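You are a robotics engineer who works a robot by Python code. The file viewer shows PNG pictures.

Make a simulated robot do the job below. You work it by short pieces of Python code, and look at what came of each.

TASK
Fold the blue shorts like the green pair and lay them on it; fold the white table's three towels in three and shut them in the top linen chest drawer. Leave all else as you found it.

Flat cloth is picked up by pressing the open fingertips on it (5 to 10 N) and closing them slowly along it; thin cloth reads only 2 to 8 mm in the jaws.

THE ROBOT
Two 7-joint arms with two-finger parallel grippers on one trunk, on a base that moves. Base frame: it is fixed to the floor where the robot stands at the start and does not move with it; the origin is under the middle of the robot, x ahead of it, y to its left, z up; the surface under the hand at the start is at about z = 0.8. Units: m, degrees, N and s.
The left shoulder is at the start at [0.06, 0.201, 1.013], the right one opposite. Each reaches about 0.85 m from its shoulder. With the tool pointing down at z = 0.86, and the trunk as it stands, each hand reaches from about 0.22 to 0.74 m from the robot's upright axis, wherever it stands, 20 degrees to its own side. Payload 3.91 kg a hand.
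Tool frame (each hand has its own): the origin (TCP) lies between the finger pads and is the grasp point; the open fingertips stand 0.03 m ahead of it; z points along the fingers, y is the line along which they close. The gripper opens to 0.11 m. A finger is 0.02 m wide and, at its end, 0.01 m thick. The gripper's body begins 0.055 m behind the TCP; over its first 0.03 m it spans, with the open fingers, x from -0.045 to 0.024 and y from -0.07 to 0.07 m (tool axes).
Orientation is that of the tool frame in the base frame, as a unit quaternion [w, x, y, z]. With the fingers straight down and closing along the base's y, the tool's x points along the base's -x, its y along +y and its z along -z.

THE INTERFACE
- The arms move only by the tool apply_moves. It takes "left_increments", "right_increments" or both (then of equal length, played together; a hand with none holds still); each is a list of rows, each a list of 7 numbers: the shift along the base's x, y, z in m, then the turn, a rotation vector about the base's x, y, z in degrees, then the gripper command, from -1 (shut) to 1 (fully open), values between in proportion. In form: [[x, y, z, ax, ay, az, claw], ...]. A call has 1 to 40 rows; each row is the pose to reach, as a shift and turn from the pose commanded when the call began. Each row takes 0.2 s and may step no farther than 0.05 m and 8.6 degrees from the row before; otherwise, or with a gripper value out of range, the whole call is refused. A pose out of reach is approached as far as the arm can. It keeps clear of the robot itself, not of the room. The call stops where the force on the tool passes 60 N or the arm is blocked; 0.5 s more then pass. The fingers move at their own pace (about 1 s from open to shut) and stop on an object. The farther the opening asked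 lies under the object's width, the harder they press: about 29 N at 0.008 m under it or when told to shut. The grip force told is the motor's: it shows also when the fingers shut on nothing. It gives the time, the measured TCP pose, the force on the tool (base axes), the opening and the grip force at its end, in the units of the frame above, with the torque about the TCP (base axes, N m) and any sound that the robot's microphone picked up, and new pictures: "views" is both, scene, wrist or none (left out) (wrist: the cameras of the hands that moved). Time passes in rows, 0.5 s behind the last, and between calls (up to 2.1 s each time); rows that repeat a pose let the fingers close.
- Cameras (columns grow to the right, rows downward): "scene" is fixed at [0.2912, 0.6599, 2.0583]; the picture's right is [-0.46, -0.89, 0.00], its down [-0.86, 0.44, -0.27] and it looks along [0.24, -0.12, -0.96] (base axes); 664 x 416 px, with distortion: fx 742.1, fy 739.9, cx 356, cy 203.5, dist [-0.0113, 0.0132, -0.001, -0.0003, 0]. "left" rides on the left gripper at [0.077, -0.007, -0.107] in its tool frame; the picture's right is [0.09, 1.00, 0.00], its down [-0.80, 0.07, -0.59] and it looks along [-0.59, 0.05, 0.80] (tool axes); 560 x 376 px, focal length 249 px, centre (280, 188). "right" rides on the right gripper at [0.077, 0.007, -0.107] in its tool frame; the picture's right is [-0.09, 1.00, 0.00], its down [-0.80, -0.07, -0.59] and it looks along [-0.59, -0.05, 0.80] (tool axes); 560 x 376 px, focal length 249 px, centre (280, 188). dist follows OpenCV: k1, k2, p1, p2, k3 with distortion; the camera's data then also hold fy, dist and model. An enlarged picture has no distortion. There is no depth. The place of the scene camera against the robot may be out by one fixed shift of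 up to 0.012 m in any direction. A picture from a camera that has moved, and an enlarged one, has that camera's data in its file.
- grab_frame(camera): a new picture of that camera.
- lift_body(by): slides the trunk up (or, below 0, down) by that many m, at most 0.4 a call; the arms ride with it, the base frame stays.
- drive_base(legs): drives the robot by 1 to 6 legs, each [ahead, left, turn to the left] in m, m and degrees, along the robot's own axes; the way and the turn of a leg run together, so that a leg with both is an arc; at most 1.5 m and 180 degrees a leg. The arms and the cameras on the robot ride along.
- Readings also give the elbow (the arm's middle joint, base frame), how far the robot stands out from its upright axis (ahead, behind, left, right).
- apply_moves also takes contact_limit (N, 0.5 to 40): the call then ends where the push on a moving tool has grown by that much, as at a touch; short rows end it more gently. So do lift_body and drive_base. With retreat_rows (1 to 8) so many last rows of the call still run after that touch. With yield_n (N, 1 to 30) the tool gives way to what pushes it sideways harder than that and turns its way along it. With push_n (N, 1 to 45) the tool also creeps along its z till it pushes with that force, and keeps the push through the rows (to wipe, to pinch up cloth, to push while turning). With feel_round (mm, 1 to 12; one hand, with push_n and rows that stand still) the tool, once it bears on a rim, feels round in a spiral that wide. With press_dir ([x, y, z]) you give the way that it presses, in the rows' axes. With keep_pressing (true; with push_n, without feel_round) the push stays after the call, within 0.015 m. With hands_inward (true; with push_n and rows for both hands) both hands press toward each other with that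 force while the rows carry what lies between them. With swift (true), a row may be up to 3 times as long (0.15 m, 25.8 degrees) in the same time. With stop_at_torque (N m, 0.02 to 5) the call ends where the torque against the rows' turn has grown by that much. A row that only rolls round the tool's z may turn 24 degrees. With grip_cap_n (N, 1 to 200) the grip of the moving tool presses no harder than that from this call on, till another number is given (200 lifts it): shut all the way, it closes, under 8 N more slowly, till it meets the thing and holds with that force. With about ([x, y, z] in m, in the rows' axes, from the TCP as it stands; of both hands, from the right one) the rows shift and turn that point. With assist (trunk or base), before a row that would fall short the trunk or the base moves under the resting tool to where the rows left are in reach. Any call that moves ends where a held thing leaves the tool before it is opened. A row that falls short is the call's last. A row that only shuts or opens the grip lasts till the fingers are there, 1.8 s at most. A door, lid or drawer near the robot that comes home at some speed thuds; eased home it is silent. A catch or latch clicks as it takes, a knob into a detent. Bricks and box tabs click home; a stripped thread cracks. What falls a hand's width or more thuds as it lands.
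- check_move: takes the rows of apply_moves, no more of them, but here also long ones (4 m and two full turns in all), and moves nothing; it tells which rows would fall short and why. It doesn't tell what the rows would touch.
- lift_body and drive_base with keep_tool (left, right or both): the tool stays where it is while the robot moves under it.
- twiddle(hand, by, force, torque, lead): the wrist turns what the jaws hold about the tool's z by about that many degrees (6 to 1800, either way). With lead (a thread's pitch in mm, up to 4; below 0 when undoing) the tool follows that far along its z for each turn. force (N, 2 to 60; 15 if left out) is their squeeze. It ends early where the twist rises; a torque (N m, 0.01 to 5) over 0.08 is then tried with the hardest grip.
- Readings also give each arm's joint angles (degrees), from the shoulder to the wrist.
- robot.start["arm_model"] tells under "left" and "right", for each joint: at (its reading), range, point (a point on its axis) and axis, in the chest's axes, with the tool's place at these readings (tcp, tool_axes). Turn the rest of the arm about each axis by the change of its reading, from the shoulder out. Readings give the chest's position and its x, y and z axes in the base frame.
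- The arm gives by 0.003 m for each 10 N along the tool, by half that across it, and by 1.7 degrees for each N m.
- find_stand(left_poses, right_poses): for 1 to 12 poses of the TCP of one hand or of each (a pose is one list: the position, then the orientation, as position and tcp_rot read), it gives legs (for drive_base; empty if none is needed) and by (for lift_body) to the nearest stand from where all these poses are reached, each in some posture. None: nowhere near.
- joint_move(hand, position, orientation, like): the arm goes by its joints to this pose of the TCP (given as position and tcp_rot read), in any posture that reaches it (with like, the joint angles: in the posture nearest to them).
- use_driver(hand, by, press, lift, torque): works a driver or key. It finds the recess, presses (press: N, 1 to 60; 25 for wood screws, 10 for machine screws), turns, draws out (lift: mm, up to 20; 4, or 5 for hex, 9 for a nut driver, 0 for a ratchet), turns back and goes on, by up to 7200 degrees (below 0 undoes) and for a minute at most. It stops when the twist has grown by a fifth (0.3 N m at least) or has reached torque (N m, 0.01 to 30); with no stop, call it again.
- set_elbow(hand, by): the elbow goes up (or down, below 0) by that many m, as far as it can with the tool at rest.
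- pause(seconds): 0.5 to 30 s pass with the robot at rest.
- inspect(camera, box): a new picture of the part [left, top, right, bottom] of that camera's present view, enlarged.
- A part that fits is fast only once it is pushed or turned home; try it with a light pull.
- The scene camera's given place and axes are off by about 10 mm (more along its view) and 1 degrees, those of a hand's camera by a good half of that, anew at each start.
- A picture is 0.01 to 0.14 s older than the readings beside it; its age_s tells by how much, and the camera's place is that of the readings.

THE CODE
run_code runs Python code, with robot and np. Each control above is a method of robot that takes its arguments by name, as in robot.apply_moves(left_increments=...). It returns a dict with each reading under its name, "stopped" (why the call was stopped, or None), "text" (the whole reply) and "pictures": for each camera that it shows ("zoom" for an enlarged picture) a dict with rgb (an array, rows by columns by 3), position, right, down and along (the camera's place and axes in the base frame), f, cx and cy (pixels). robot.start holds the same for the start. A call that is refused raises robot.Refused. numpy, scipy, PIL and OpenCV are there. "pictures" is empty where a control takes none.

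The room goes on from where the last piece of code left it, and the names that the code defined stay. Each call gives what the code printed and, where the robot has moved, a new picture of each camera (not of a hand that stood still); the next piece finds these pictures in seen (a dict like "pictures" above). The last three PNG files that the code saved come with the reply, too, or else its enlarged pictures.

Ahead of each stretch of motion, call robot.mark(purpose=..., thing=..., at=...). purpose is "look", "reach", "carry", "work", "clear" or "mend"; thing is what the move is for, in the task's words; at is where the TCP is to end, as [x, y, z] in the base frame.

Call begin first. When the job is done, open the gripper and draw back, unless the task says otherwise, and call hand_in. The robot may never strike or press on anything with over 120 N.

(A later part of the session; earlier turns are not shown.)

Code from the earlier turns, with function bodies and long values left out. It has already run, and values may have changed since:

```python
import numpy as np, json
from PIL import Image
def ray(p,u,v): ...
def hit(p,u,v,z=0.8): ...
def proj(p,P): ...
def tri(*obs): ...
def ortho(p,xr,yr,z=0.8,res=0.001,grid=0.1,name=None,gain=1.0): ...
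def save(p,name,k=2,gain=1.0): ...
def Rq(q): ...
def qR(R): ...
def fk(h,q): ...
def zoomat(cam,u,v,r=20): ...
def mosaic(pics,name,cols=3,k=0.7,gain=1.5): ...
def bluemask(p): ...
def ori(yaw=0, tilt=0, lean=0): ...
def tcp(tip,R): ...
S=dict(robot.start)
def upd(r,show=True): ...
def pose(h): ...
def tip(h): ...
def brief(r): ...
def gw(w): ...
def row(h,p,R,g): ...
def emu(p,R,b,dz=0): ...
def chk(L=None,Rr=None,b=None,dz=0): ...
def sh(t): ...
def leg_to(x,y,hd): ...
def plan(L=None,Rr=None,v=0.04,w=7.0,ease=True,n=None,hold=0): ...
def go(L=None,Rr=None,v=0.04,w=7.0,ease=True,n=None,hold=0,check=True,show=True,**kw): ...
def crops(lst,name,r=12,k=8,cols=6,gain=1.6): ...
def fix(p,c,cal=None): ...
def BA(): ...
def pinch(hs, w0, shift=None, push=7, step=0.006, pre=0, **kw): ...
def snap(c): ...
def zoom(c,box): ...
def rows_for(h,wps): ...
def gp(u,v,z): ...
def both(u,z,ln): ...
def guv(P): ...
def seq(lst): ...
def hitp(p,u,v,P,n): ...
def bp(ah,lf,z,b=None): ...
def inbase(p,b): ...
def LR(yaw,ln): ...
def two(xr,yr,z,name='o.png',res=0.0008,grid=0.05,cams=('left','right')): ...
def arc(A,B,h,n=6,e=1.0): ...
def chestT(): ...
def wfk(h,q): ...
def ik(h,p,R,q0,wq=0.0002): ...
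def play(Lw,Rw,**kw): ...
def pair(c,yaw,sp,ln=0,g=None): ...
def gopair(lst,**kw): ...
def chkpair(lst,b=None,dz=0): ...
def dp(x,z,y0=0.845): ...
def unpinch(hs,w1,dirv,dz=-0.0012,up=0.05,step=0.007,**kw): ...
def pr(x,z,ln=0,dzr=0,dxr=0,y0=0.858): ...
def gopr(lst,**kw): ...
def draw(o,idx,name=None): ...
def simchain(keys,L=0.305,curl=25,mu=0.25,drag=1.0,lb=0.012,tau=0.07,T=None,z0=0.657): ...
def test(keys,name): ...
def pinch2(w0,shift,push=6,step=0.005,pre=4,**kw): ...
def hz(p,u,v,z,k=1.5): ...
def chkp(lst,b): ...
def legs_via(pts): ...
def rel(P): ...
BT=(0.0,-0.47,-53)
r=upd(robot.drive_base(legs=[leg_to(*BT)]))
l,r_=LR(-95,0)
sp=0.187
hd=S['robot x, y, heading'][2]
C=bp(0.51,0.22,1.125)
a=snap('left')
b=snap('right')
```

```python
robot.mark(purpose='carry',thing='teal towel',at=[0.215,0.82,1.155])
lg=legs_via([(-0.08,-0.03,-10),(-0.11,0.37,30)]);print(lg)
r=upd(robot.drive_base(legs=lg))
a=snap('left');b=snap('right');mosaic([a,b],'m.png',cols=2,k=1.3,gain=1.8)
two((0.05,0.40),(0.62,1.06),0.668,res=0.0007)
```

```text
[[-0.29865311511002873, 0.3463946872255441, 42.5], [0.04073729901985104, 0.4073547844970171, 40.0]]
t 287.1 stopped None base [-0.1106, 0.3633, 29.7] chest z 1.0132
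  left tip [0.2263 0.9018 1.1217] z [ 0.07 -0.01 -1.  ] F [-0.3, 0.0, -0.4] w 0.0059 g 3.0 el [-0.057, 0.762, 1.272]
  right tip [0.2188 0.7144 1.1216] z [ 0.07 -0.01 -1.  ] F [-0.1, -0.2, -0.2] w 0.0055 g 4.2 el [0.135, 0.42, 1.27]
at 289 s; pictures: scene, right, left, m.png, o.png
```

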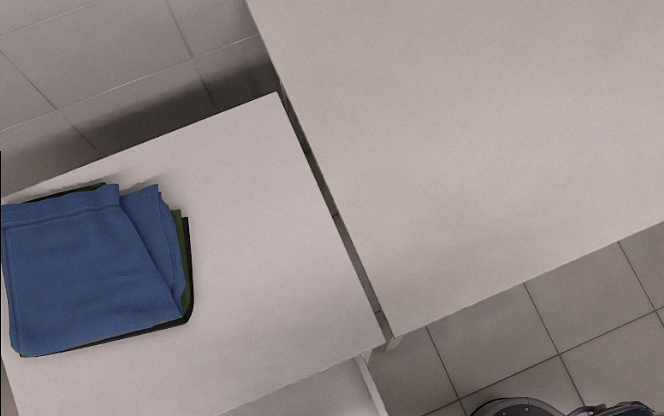

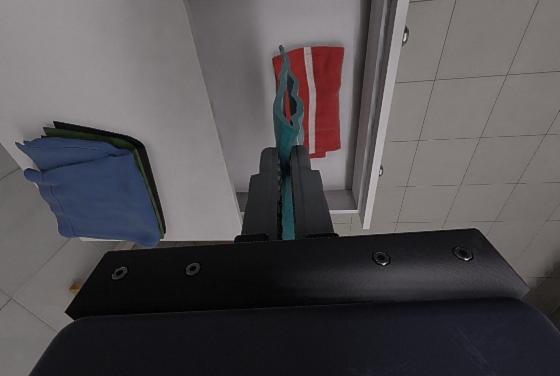

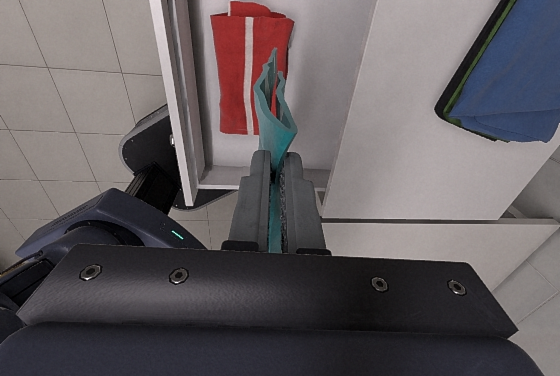

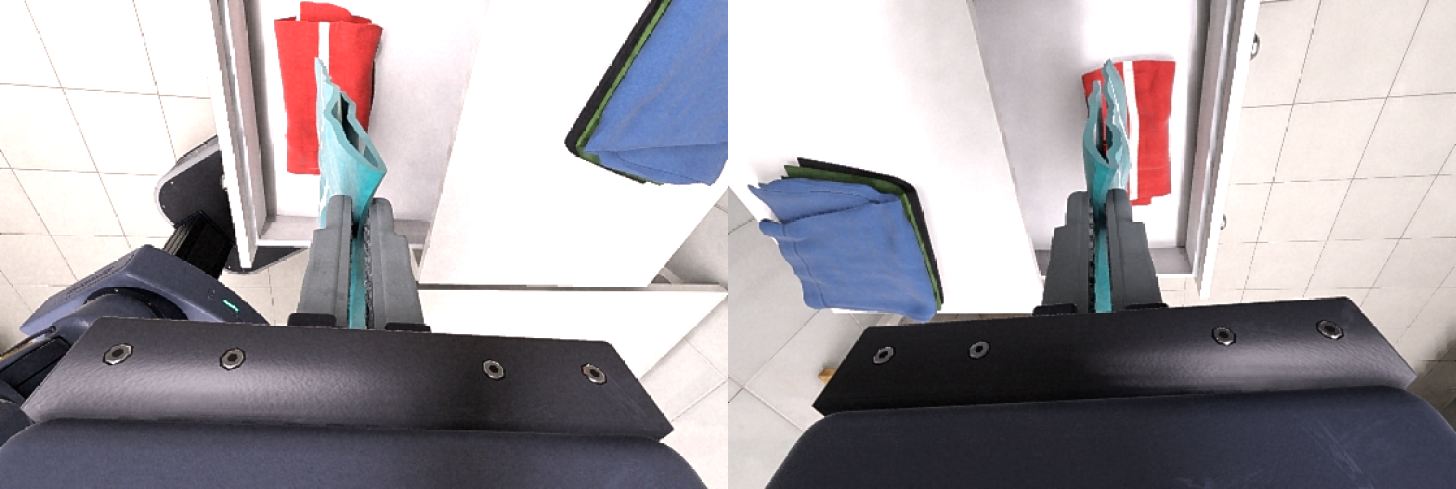

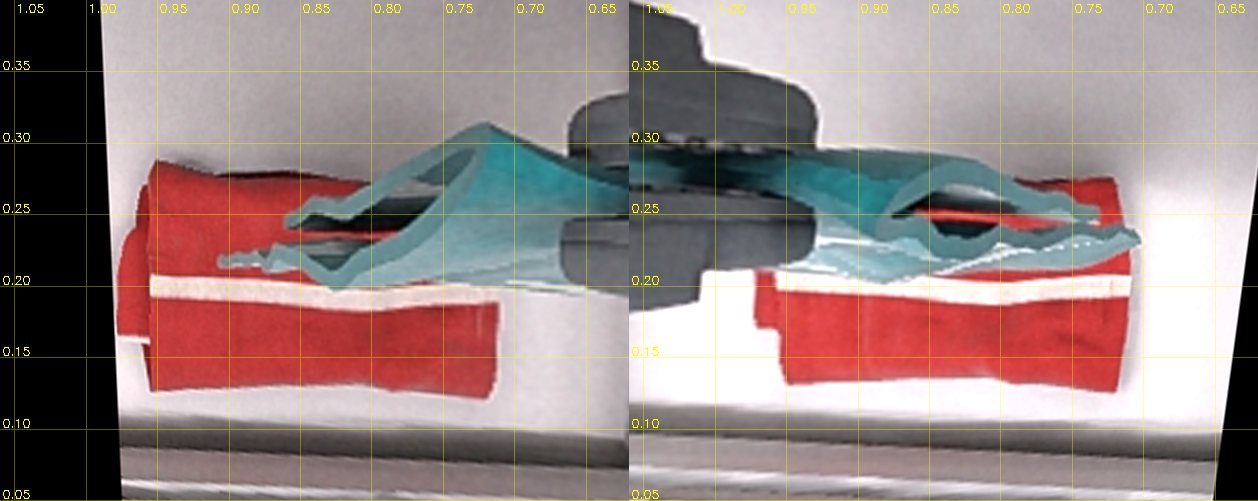

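```python
robot.mark(purpose='work',thing='teal towel',at=[0.118,0.847,0.843])
y0=0.843
gopr([(0.275,1.03,8,0,0,y0),(0.285,0.975,8,0,0,y0),(0.255,0.945,6,0,0,y0),(0.208,0.90,3,0,0,y0),(0.16,0.852,0,0,0,y0),(0.118,0.813,-3,0,0,y0)],v=0.03)
two((0.05,0.40),(0.62,1.06),0.672,res=0.0007)
a=snap('left');b=snap('right');mosaic([a,b],'m.png',cols=2,k=1.3,gain=1.7)
```

```text
t 294.0 stopped None base [-0.1106, 0.3633, 29.7] chest z 1.0132
  left tip [0.1222 0.9416 0.8127] z [-0.05  0.   -1.  ] F [-0.2, -0.5, -0.3] w 0.0059 g 2.5 el [-0.09, 0.818, 1.232]
  right tip [0.1146 0.7533 0.8132] z [-0.05 -0.   -1.  ] F [0.4, 0.1, -0.2] w 0.0055 g 3.7 el [0.135, 0.482, 1.207]
at 294 s; pictures: scene, right, left, o.png, m.png
```

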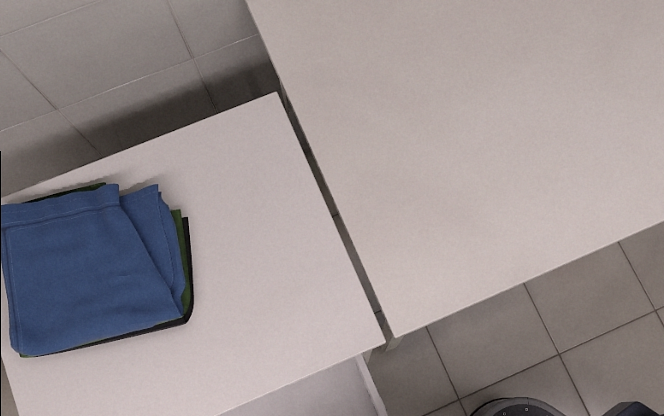

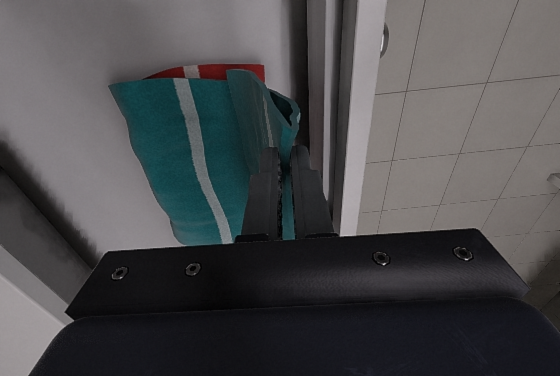

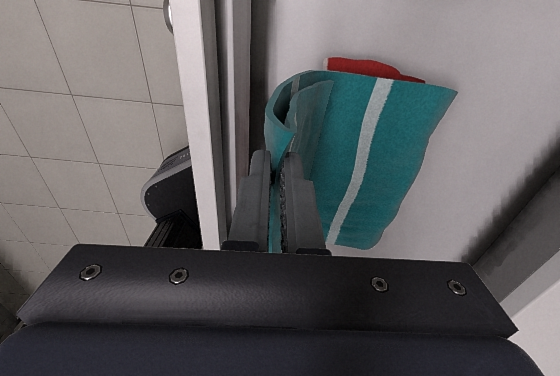

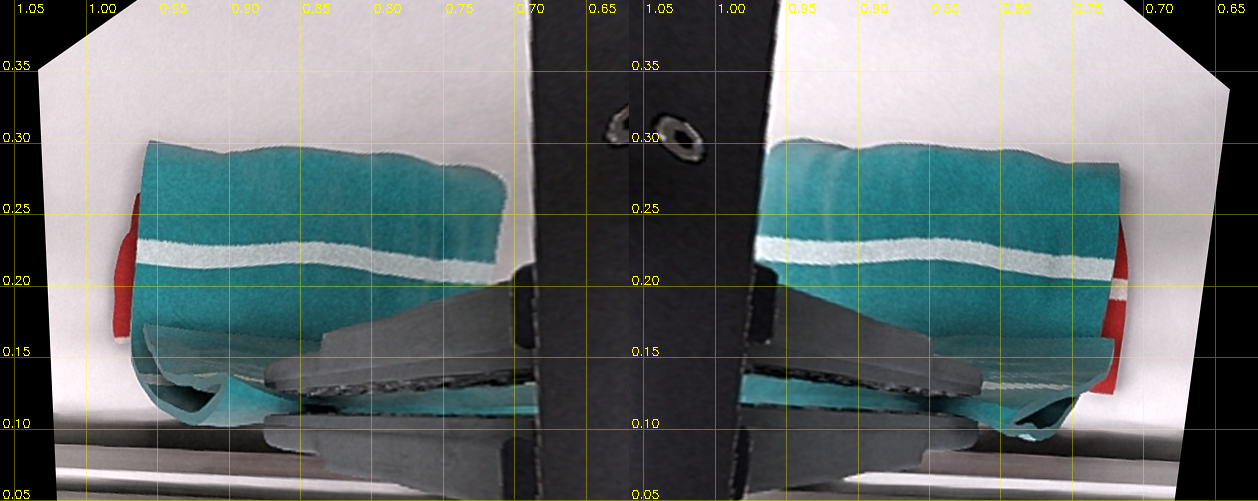

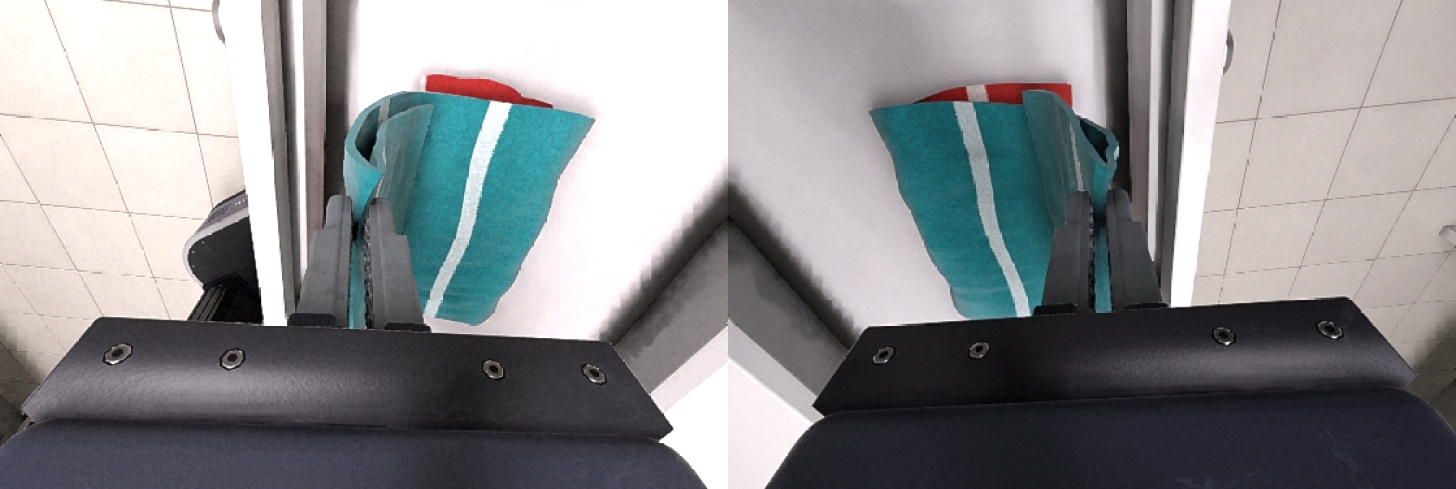

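```python
robot.mark(purpose='work',thing='teal towel',at=[0.29,0.84,0.722])
y0=0.842
gopr([(0.148,0.818,-3,0,0,y0),(0.174,0.803,-5,0,0,y0),(0.21,0.779,-8,0,0,y0),(0.25,0.744,-9,0,0,y0),(0.277,0.712,-7,0,0,y0),(0.288,0.693,-6,0,0,y0)],v=0.028)
two((0.05,0.40),(0.62,1.06),0.68,res=0.0007)
a=snap('left');b=snap('right');mosaic([a,b],'m.png',cols=2,k=1.3,gain=1.7)
```

```text
t 296.9 stopped None base [-0.1106, 0.3633, 29.7] chest z 1.0132
  left tip [0.2919 0.9323 0.6931] z [-0.11  0.01 -0.99] F [-0.7, 0.1, 0.0] w 0.0059 g 3.1 el [0.065, 0.816, 1.076]
  right tip [0.2843 0.7461 0.6931] z [-0.11  0.01 -0.99] F [0.4, -0.4, 0.0] w 0.0055 g 3.5 el [0.233, 0.488, 1.094]
at 297 s; pictures: scene, right, left, o.png, m.png
```

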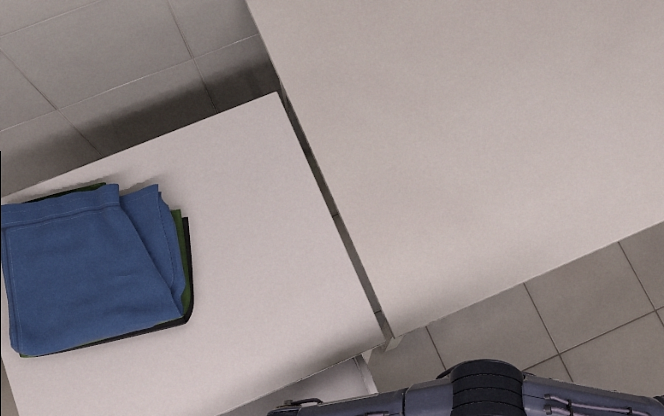

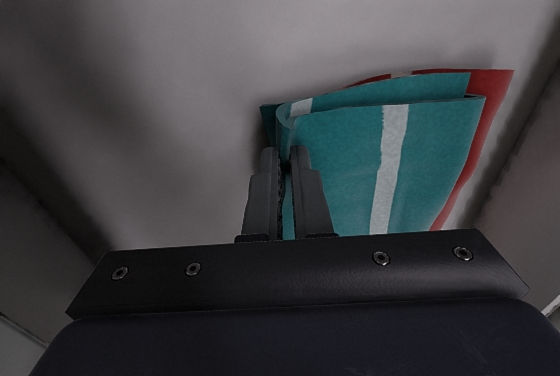

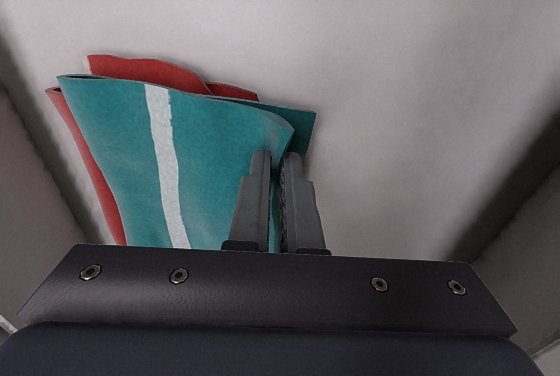

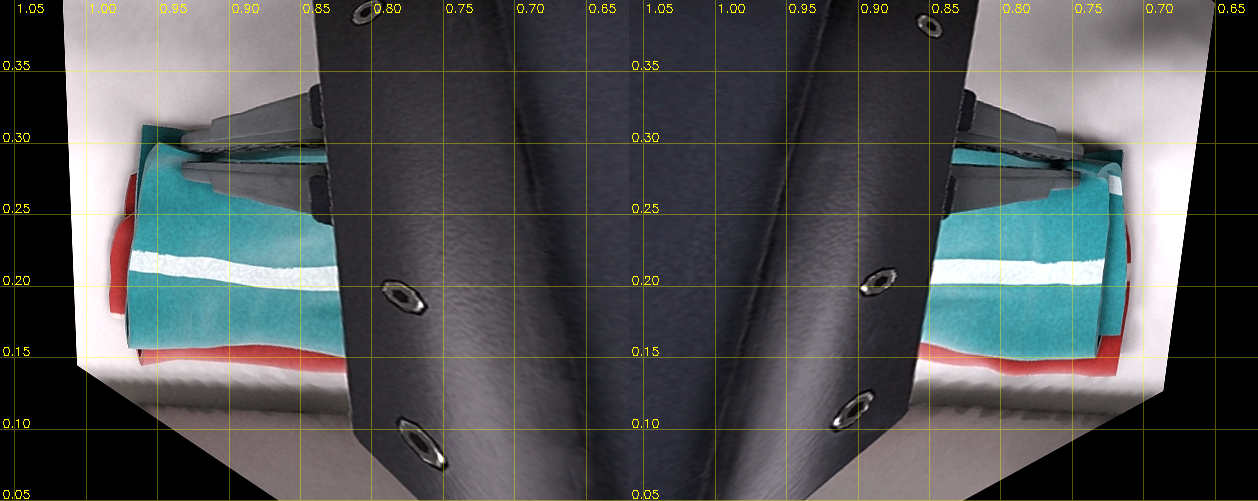

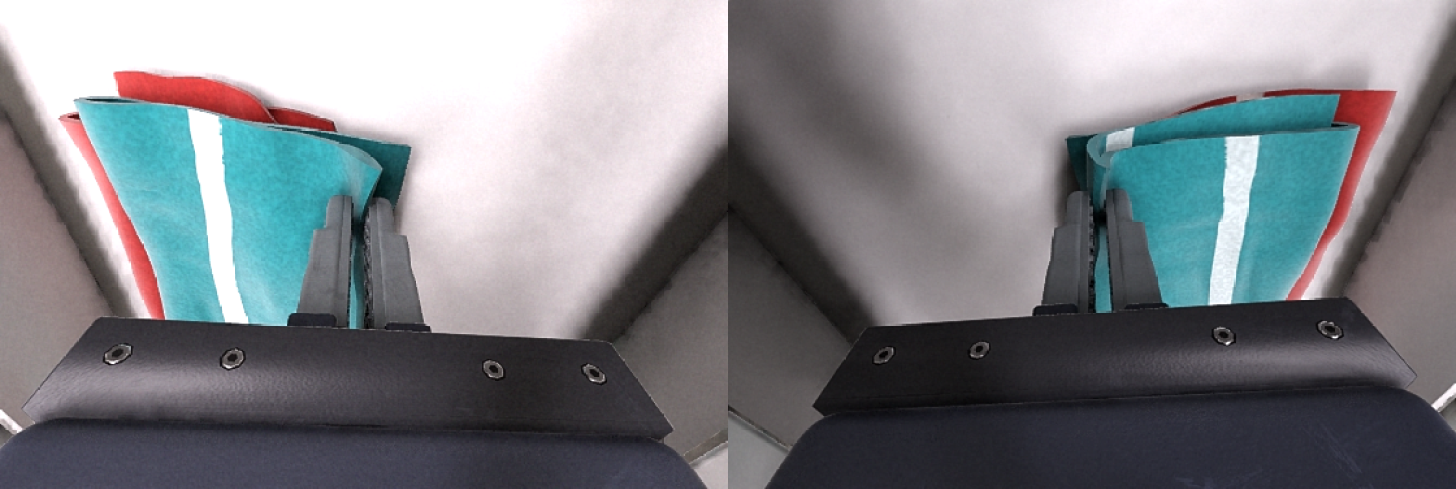

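```python
def release_rise(y0,xs,zs,lns,gend=0.045,nud=0.003):
    tl=tip('left');tr=tip('right');Rl=pose('left')[1];Rr_=pose('right')[1]
    offs=[([nud*0.4,0,-0.002],0.018),([nud*0.8,0,-0.003],0.018),([nud,0,-0.002],0.018),([nud,0,0.008],0.02),([nud,0,0.025],0.022)]
    Lw=[(tl+o,Rl,gw(w)) for o,w in offs];Rw=[(tr+o,Rr_,gw(w)) for o,w in offs]
    for x,z,ln in zip(xs,zs,lns):
        l,r_=pr(x,z,ln,0,0,y0);Lw.append((l[0],l[1],gw(gend)));Rw.append((r_[0],r_[1],gw(gend)))
    return play(Lw,Rw)
robot.mark(purpose='clear',thing='teal towel',at=[0.28,0.83,0.93])
release_rise(0.842,(0.286,0.281,0.277,0.275,0.275),(0.752,0.796,0.84,0.878,0.897),(-5,-4,-2,0,0))
two((0.05,0.40),(0.62,1.06),0.68,res=0.0007)
a=snap('left');b=snap('right');mosaic([a,b],'m.png',cols=2,k=1.3,gain=1.7)
```

```text
t 299.4 stopped None base [-0.1106, 0.3633, 29.7] chest z 1.0132
  left tip [0.2785 0.9344 0.8979] z [-0. -0. -1.] F [-0.3, 0.2, -0.2] w 0.0449 g 0.2 el [0.0, 0.803, 1.199]
  right tip [0.2707 0.7469 0.897 ] z [ 0. -0. -1.] F [0.0, -0.3, -0.1] w 0.0445 g 0.1 el [0.19, 0.452, 1.211]
at 299 s; pictures: scene, right, left, o.png, m.png
```

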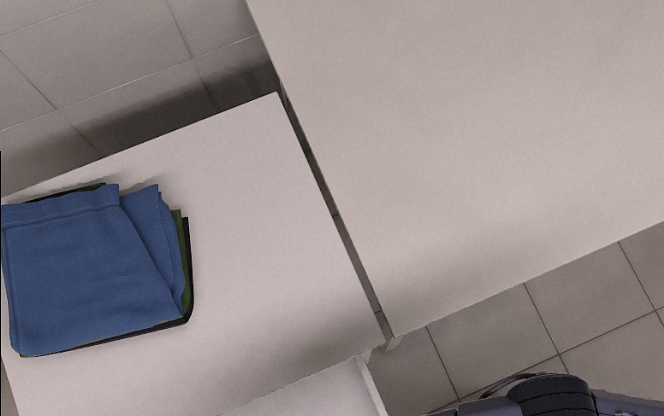

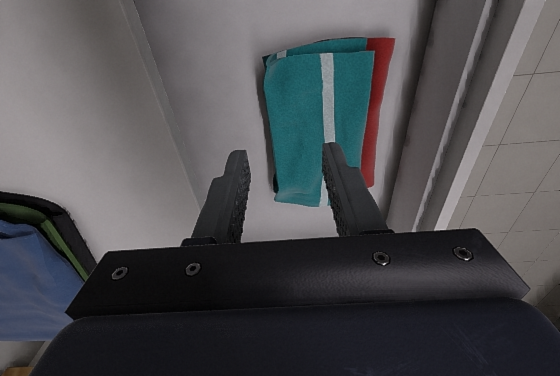

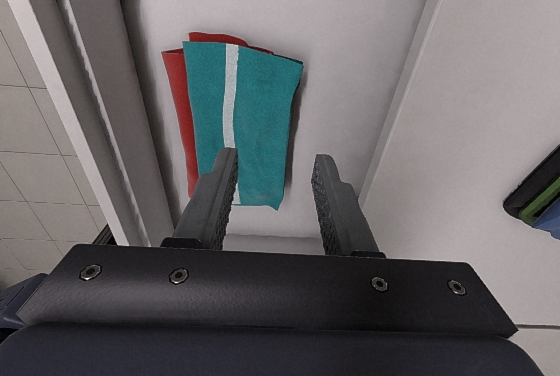

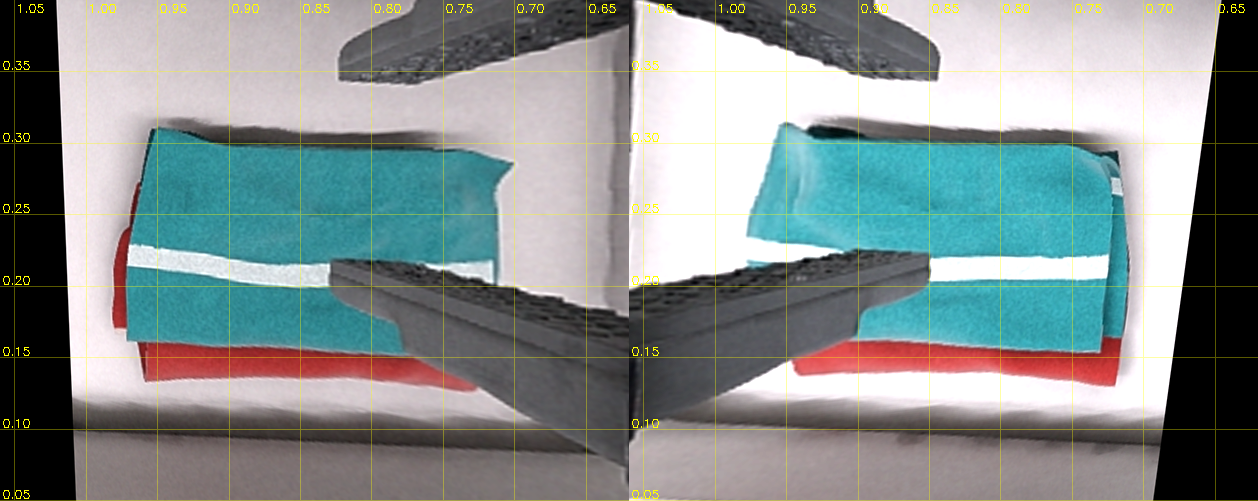

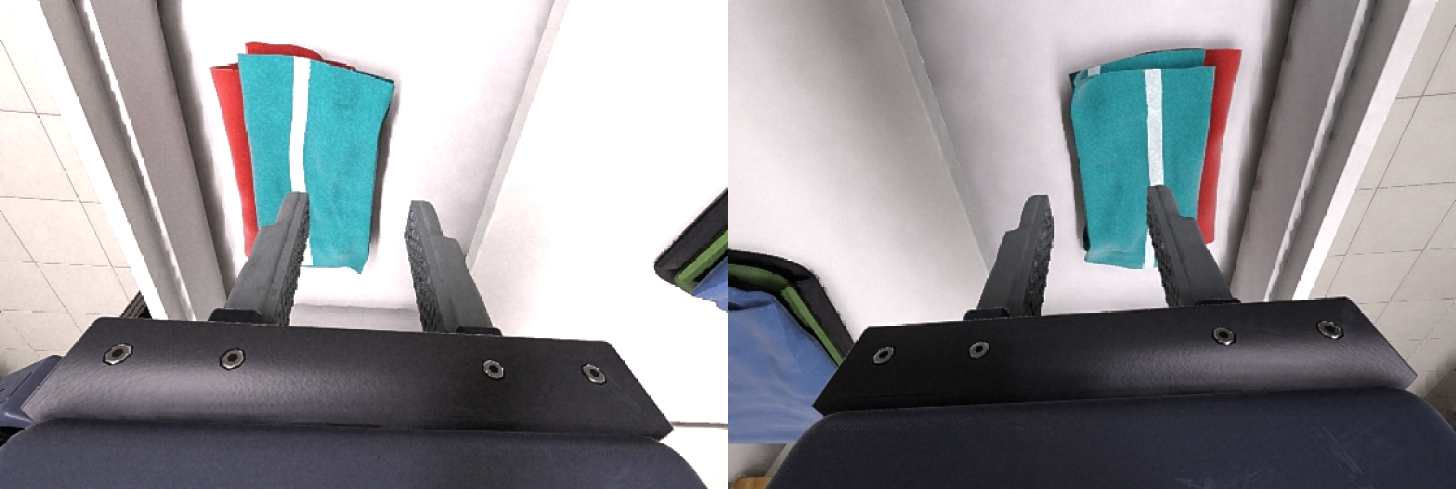

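```python
robot.mark(purpose='reach',thing='purple towel',at=[0.70,-0.775,1.02])
hd=S['robot x, y, heading'][2]
gopair([(bp(0.59,-0.03,0.99),hd,0.26,5,gw(0.045))],v=0.045,show=False)
BP=(0.102,-0.72,-2.4)
lg=legs_via([(-0.03,0.0,-2.4),BP]);print(lg)
r=upd(robot.drive_base(legs=lg))
two((0.6,1.05),(-1.0,-0.52),0.81,res=0.0007)
a=snap('left');b=snap('right');mosaic([a,b],'m.png',cols=2,k=1.3,gain=1.9)
```

```text
[[-0.007509587570590365, -0.3769704098932022, -32.1], [0.16203468425807302, -0.7138408513789236, 0.0]]
t 308.7 stopped None base [0.107, -0.7393, -3.0] chest z 1.0133
  left tip [ 0.6992 -0.6727  0.9901] z [ 0.09 -0.   -1.  ] F [-0.2, 0.0, -0.4] w 0.0449 g 0.2 el [0.406, -0.518, 1.26]
  right tip [ 0.6859 -0.9304  0.9898] z [ 0.08 -0.01 -1.  ] F [0.0, 0.0, -0.1] w 0.0445 g 0.1 el [0.366, -1.012, 1.271]
at 309 s; pictures: scene, right, left, o.png, m.png
```

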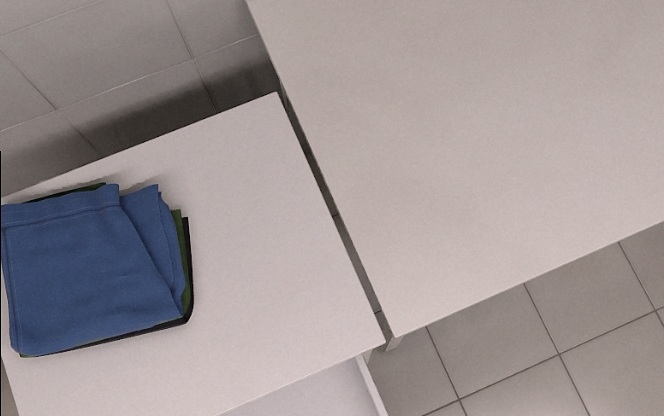

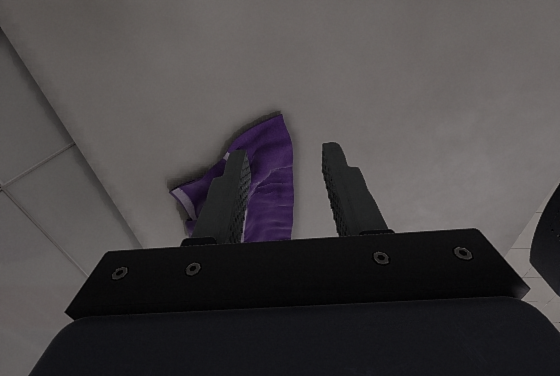

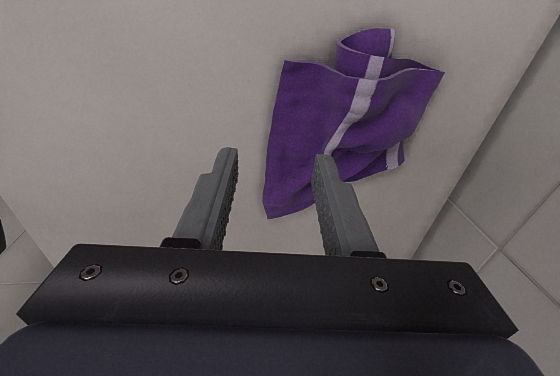

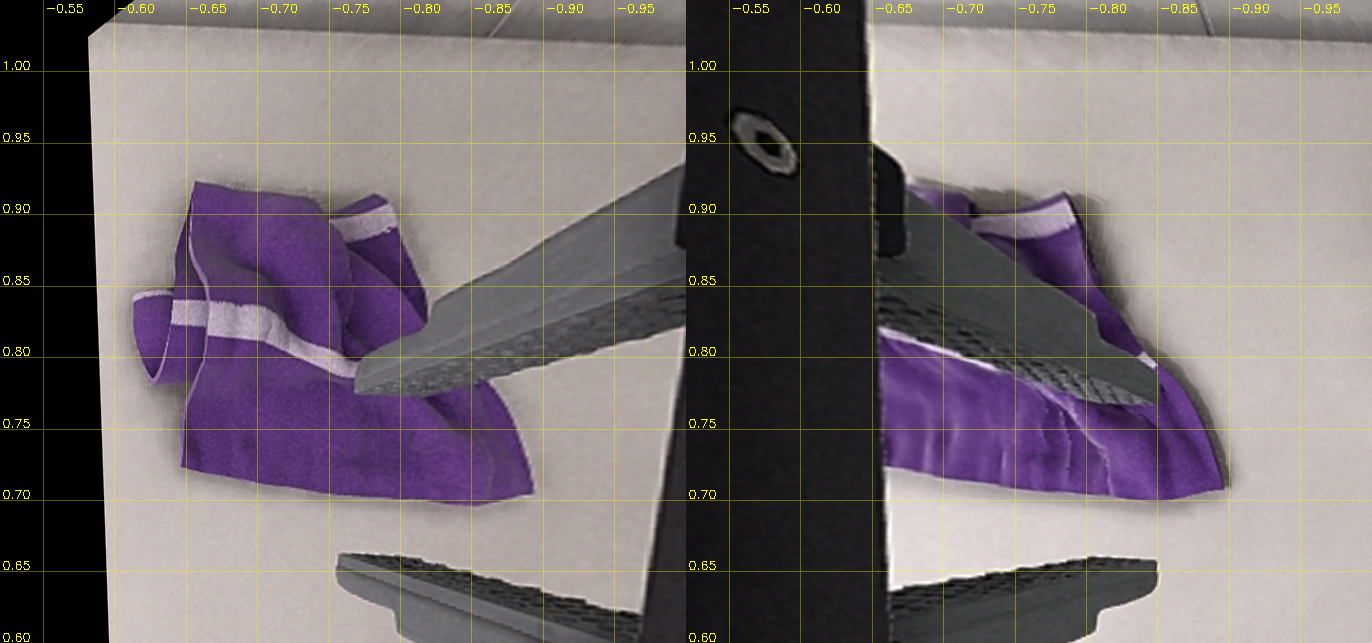

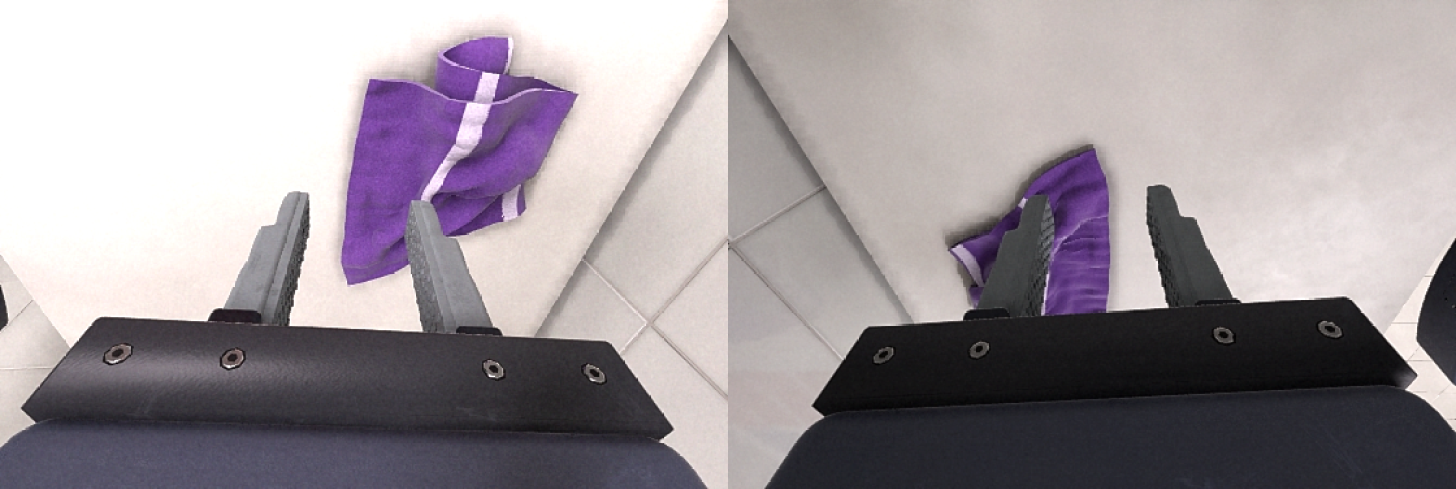

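```python
zl=zoom('left',[240,15,470,230]);zr=zoom('right',[150,95,330,245])
save(zl,'zl.png',k=2.2,gain=1.9);save(zr,'zr.png',k=2,gain=2.6)
save(zoom('left',[310,20,450,110]),'z3.png',k=2,gain=2.0)
```

```text
at 309 s; pictures: zl.png, zr.png, z3.png
```

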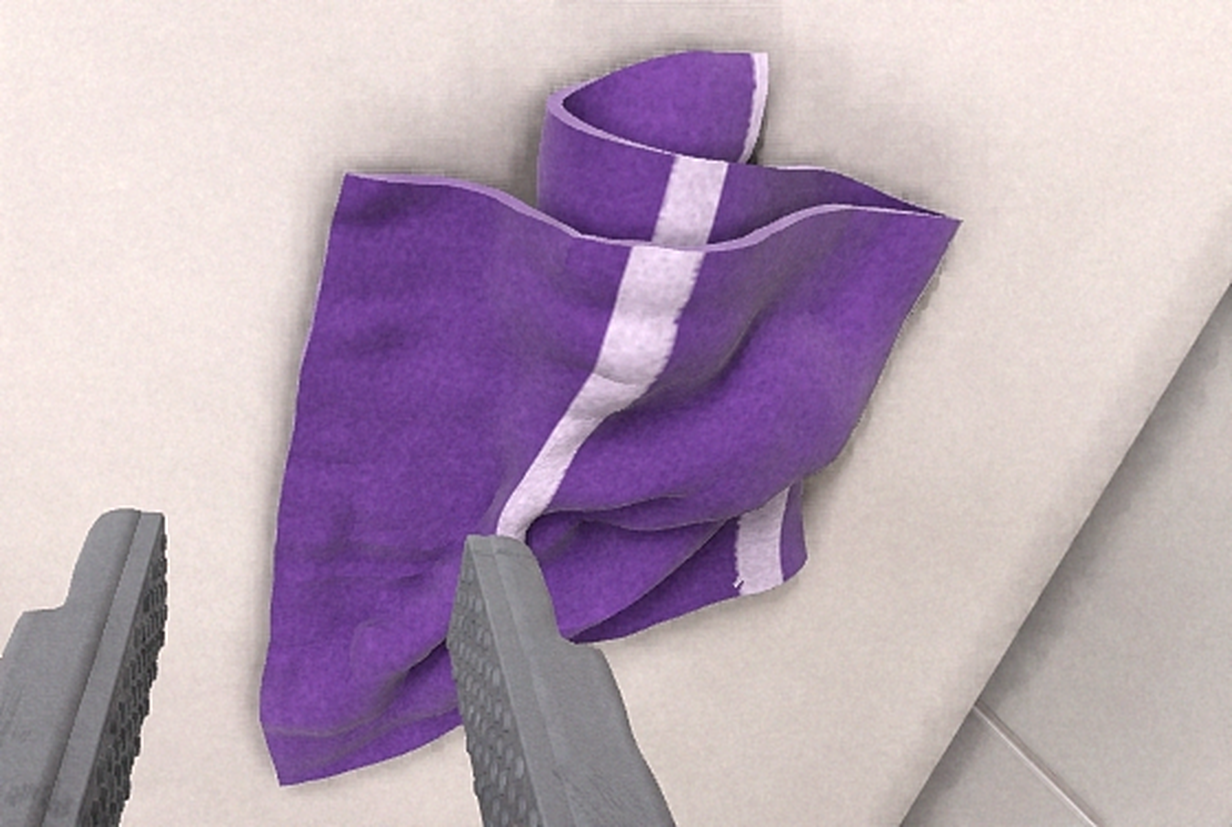

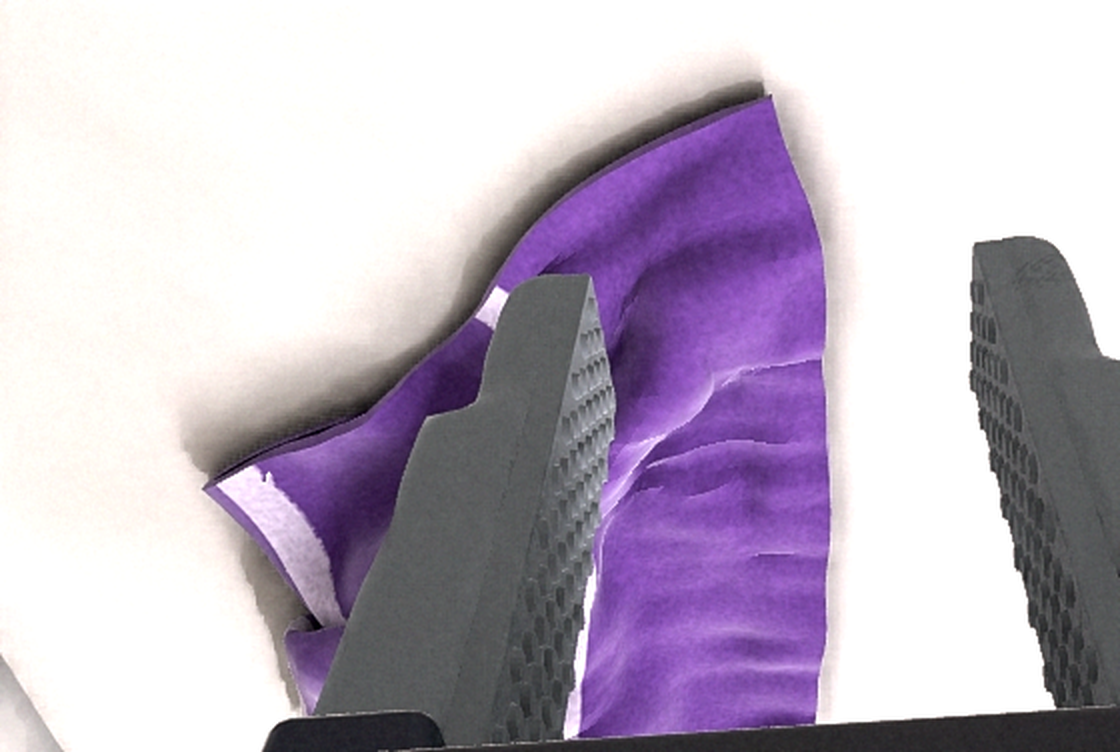

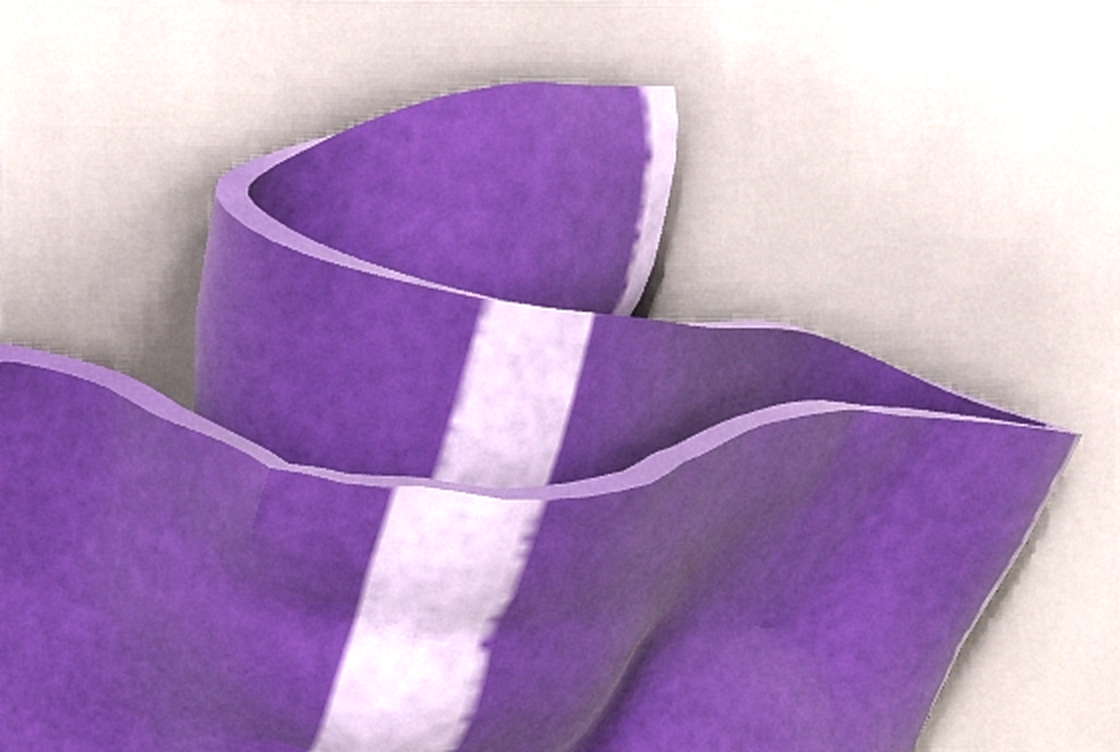

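```python
print(S['robot x, y, heading'],tip('left'),tip('right'),S['clock'])
zl=zoom('left',[240,15,470,230]);zr=zoom('right',[150,95,330,245])
print('right corner',tri((zl,281/2.2,783/2.2),(zr,771/2,96/2)))
print('far right fold',tri((zl,800/2.2,572/2.2),(zr,205/2,488/2)))
print('left corner',hit(zl,346/2.2,174/2.2,0.804),'loop front',hit(zl,540/2.2,180/2.2,0.815),hit(zl,548/2.2,100/2.2,0.815))
ia=ortho(zl,(0.66,0.96),(-0.93,-0.59),z=0.804,res=0.0005,grid=0.02,gain=1.9);ib=ortho(zr,(0.66,0.96),(-0.93,-0.59),z=0.804,res=0.0005,grid=0.02,gain=2.6)
Image.fromarray(np.hstack([ia,ib])).save('o.png')
y=-0.768
for lst in ([((0.733,y,0.803),-5,0.18,0),((0.75,y,0.95),-5,0.18,10),((0.78,y,1.1),-4,0.18,30),((0.80,y,1.27),-3,0.18,55),((0.88,y,1.26),-3,0.18,60),((0.80,y,1.17),-3,0.18,45),((0.6,y,0.97),-3,0.18,15),((0.45,y,0.83),-3,0.18,0),((0.41,y,0.803),-3,0.18,0)],):
    print(chkp(lst,None)[:900])
```

```text
[0.107, -0.7393, -3.0] [ 0.69916892 -0.67271045  0.99011916] [ 0.68589626 -0.930389    0.98980463] 308.7
right corner (array([ 0.70694824, -0.89487661,  0.80799299]), [array([0.5, 0. ]), array([ 1., -0.])])
far right fold (array([ 0.91253179, -0.78603782,  0.81328602]), [array([-0.1, -0. ]), array([-0. ,  0.1])])
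left corner [ 0.7248707  -0.64771238  0.804     ] loop front [ 0.78156409 -0.6464176   0.815     ] [ 0.78036686 -0.62586773  0.815     ]
every row is in reach
at 309 s; pictures: scene, o.png
```

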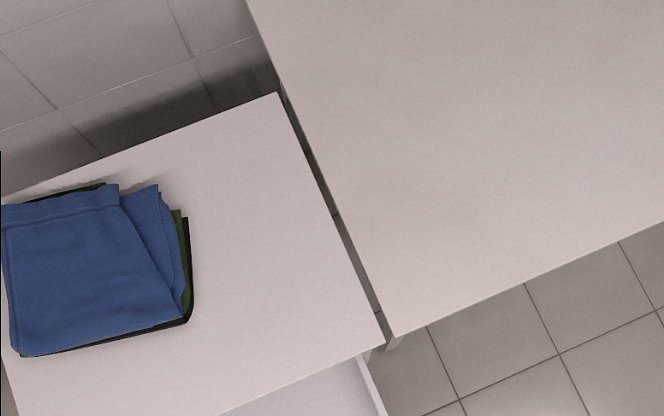

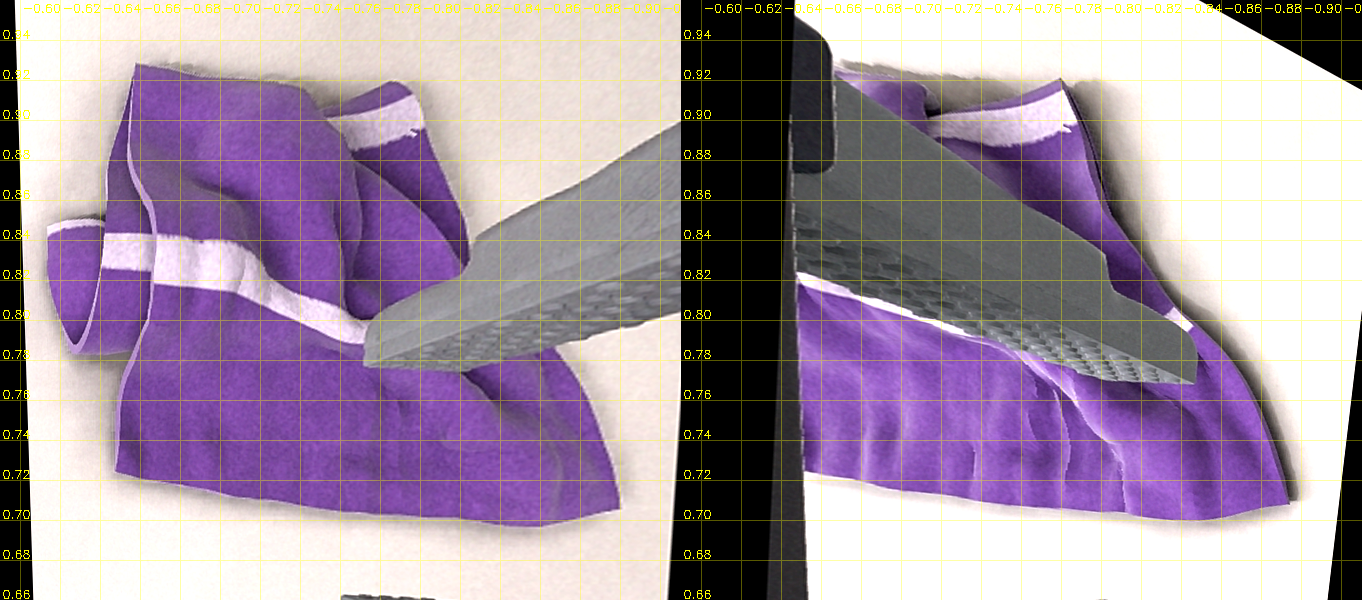

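```python
robot.mark(purpose='reach',thing='purple towel',at=[0.737,-0.77,0.834])
l=LR(-7,0)[0];r_=LR(6,0)[1]
PL=np.array([0.7465,-0.677,0.815]);PRr=np.array([0.7285,-0.861,0.815])
go([(PL+[-0.004,0,0.05],l,gw(0.03)),(PL,l,gw(0.03))],[(PRr+[-0.004,-0.008,0.05],r_,gw(0.03)),(PRr,r_,gw(0.03))],v=0.04)
two((0.66,0.86),(-0.93,-0.60),0.804,res=0.0005,grid=0.02)
for ln in (35,40,45,50,55):
    print(ln,chkp([((0.865,-0.768,1.25),-3,0.185,ln)],None)[:100].replace('\n',' '))
```

```text
t 310.8 stopped None base [0.1071, -0.7393, -3.0] chest z 1.0133
  left tip [ 0.747  -0.6774  0.8148] z [ 0. -0. -1.] F [-0.4, 0.3, 0.0] w 0.0296 g 0.1 el [0.482, -0.544, 1.158]
  right tip [ 0.7285 -0.8616  0.8147] z [ 0. -0. -1.] F [0.0, -0.5, -0.1] w 0.0296 g 0.1 el [0.456, -0.965, 1.17]
35 left hand would fall short: row 1 (row 1: joint 4 at its end (1 is at the shoulder); short by 0.145 
40 left hand would fall short: row 1 (row 1: joint 4 at its end (1 is at the shoulder); short by 0.106 
45 left hand would fall short: row 1 (row 1: joint 4 at its end (1 is at the shoulder); short by 0.062 
50 left hand would fall short: row 1 (row 1: joint 4 at its end (1 is at the shoulder); short by 0.01 m
55 every row is in reach
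at 311 s; pictures: scene, right, left, o.png
```

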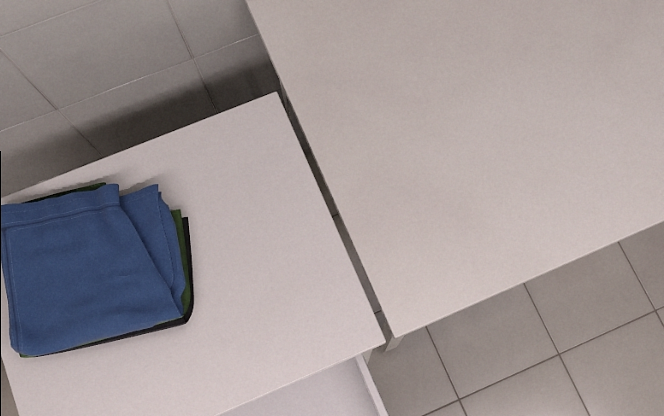

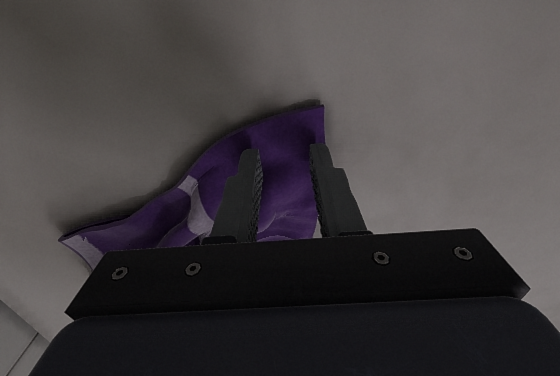

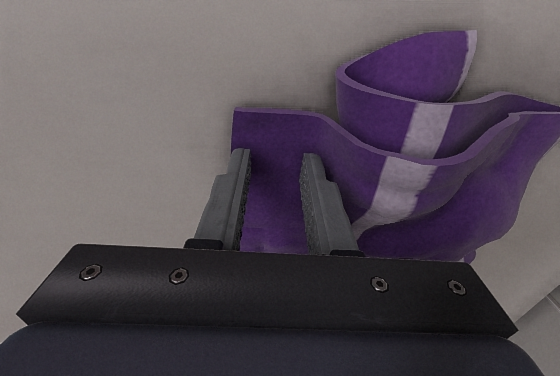

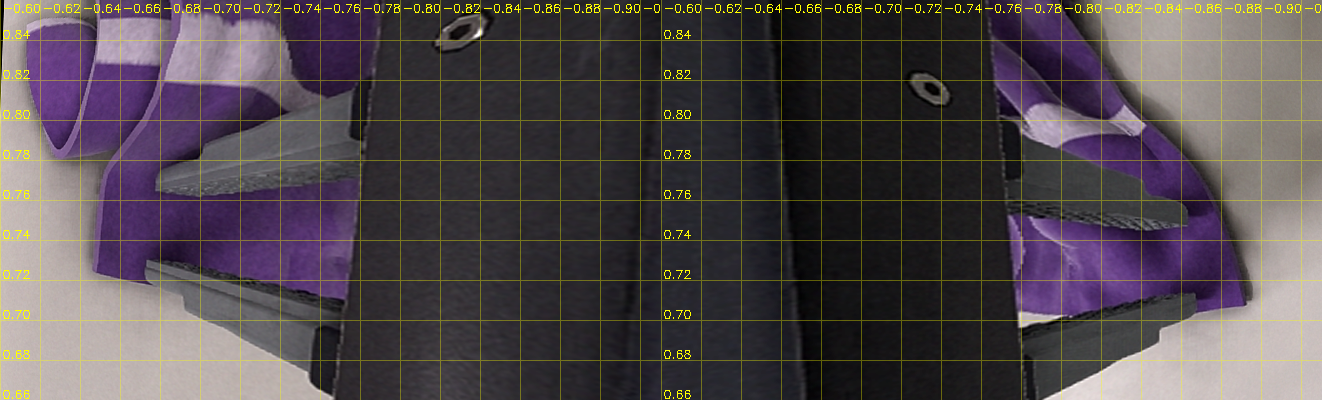

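```python
pinch2({'left':0.03,'right':0.03},{'left':[0.006,-0.001,0],'right':[0.006,0.001,0]},push=7,step=0.005,pre=6)
a=snap('left');b=snap('right');mosaic([a,b],'m.png',cols=2,k=1.3,gain=2.0)
```

```text
t 314.2 stopped None base [0.107, -0.7393, -3.0] chest z 1.0134
  left tip [ 0.7519 -0.678   0.8036] z [ 0. -0. -1.] F [-2.0, 0.5, 7.3] w 0.0035 g 5.7 el [0.487, -0.547, 1.146]
  right tip [ 0.734  -0.8605  0.8039] z [ 0.  0. -1.] F [-2.3, -0.4, 7.5] w 0.0074 g 15.8 el [0.462, -0.963, 1.159]
at 314 s; pictures: scene, right, left, m.png
```

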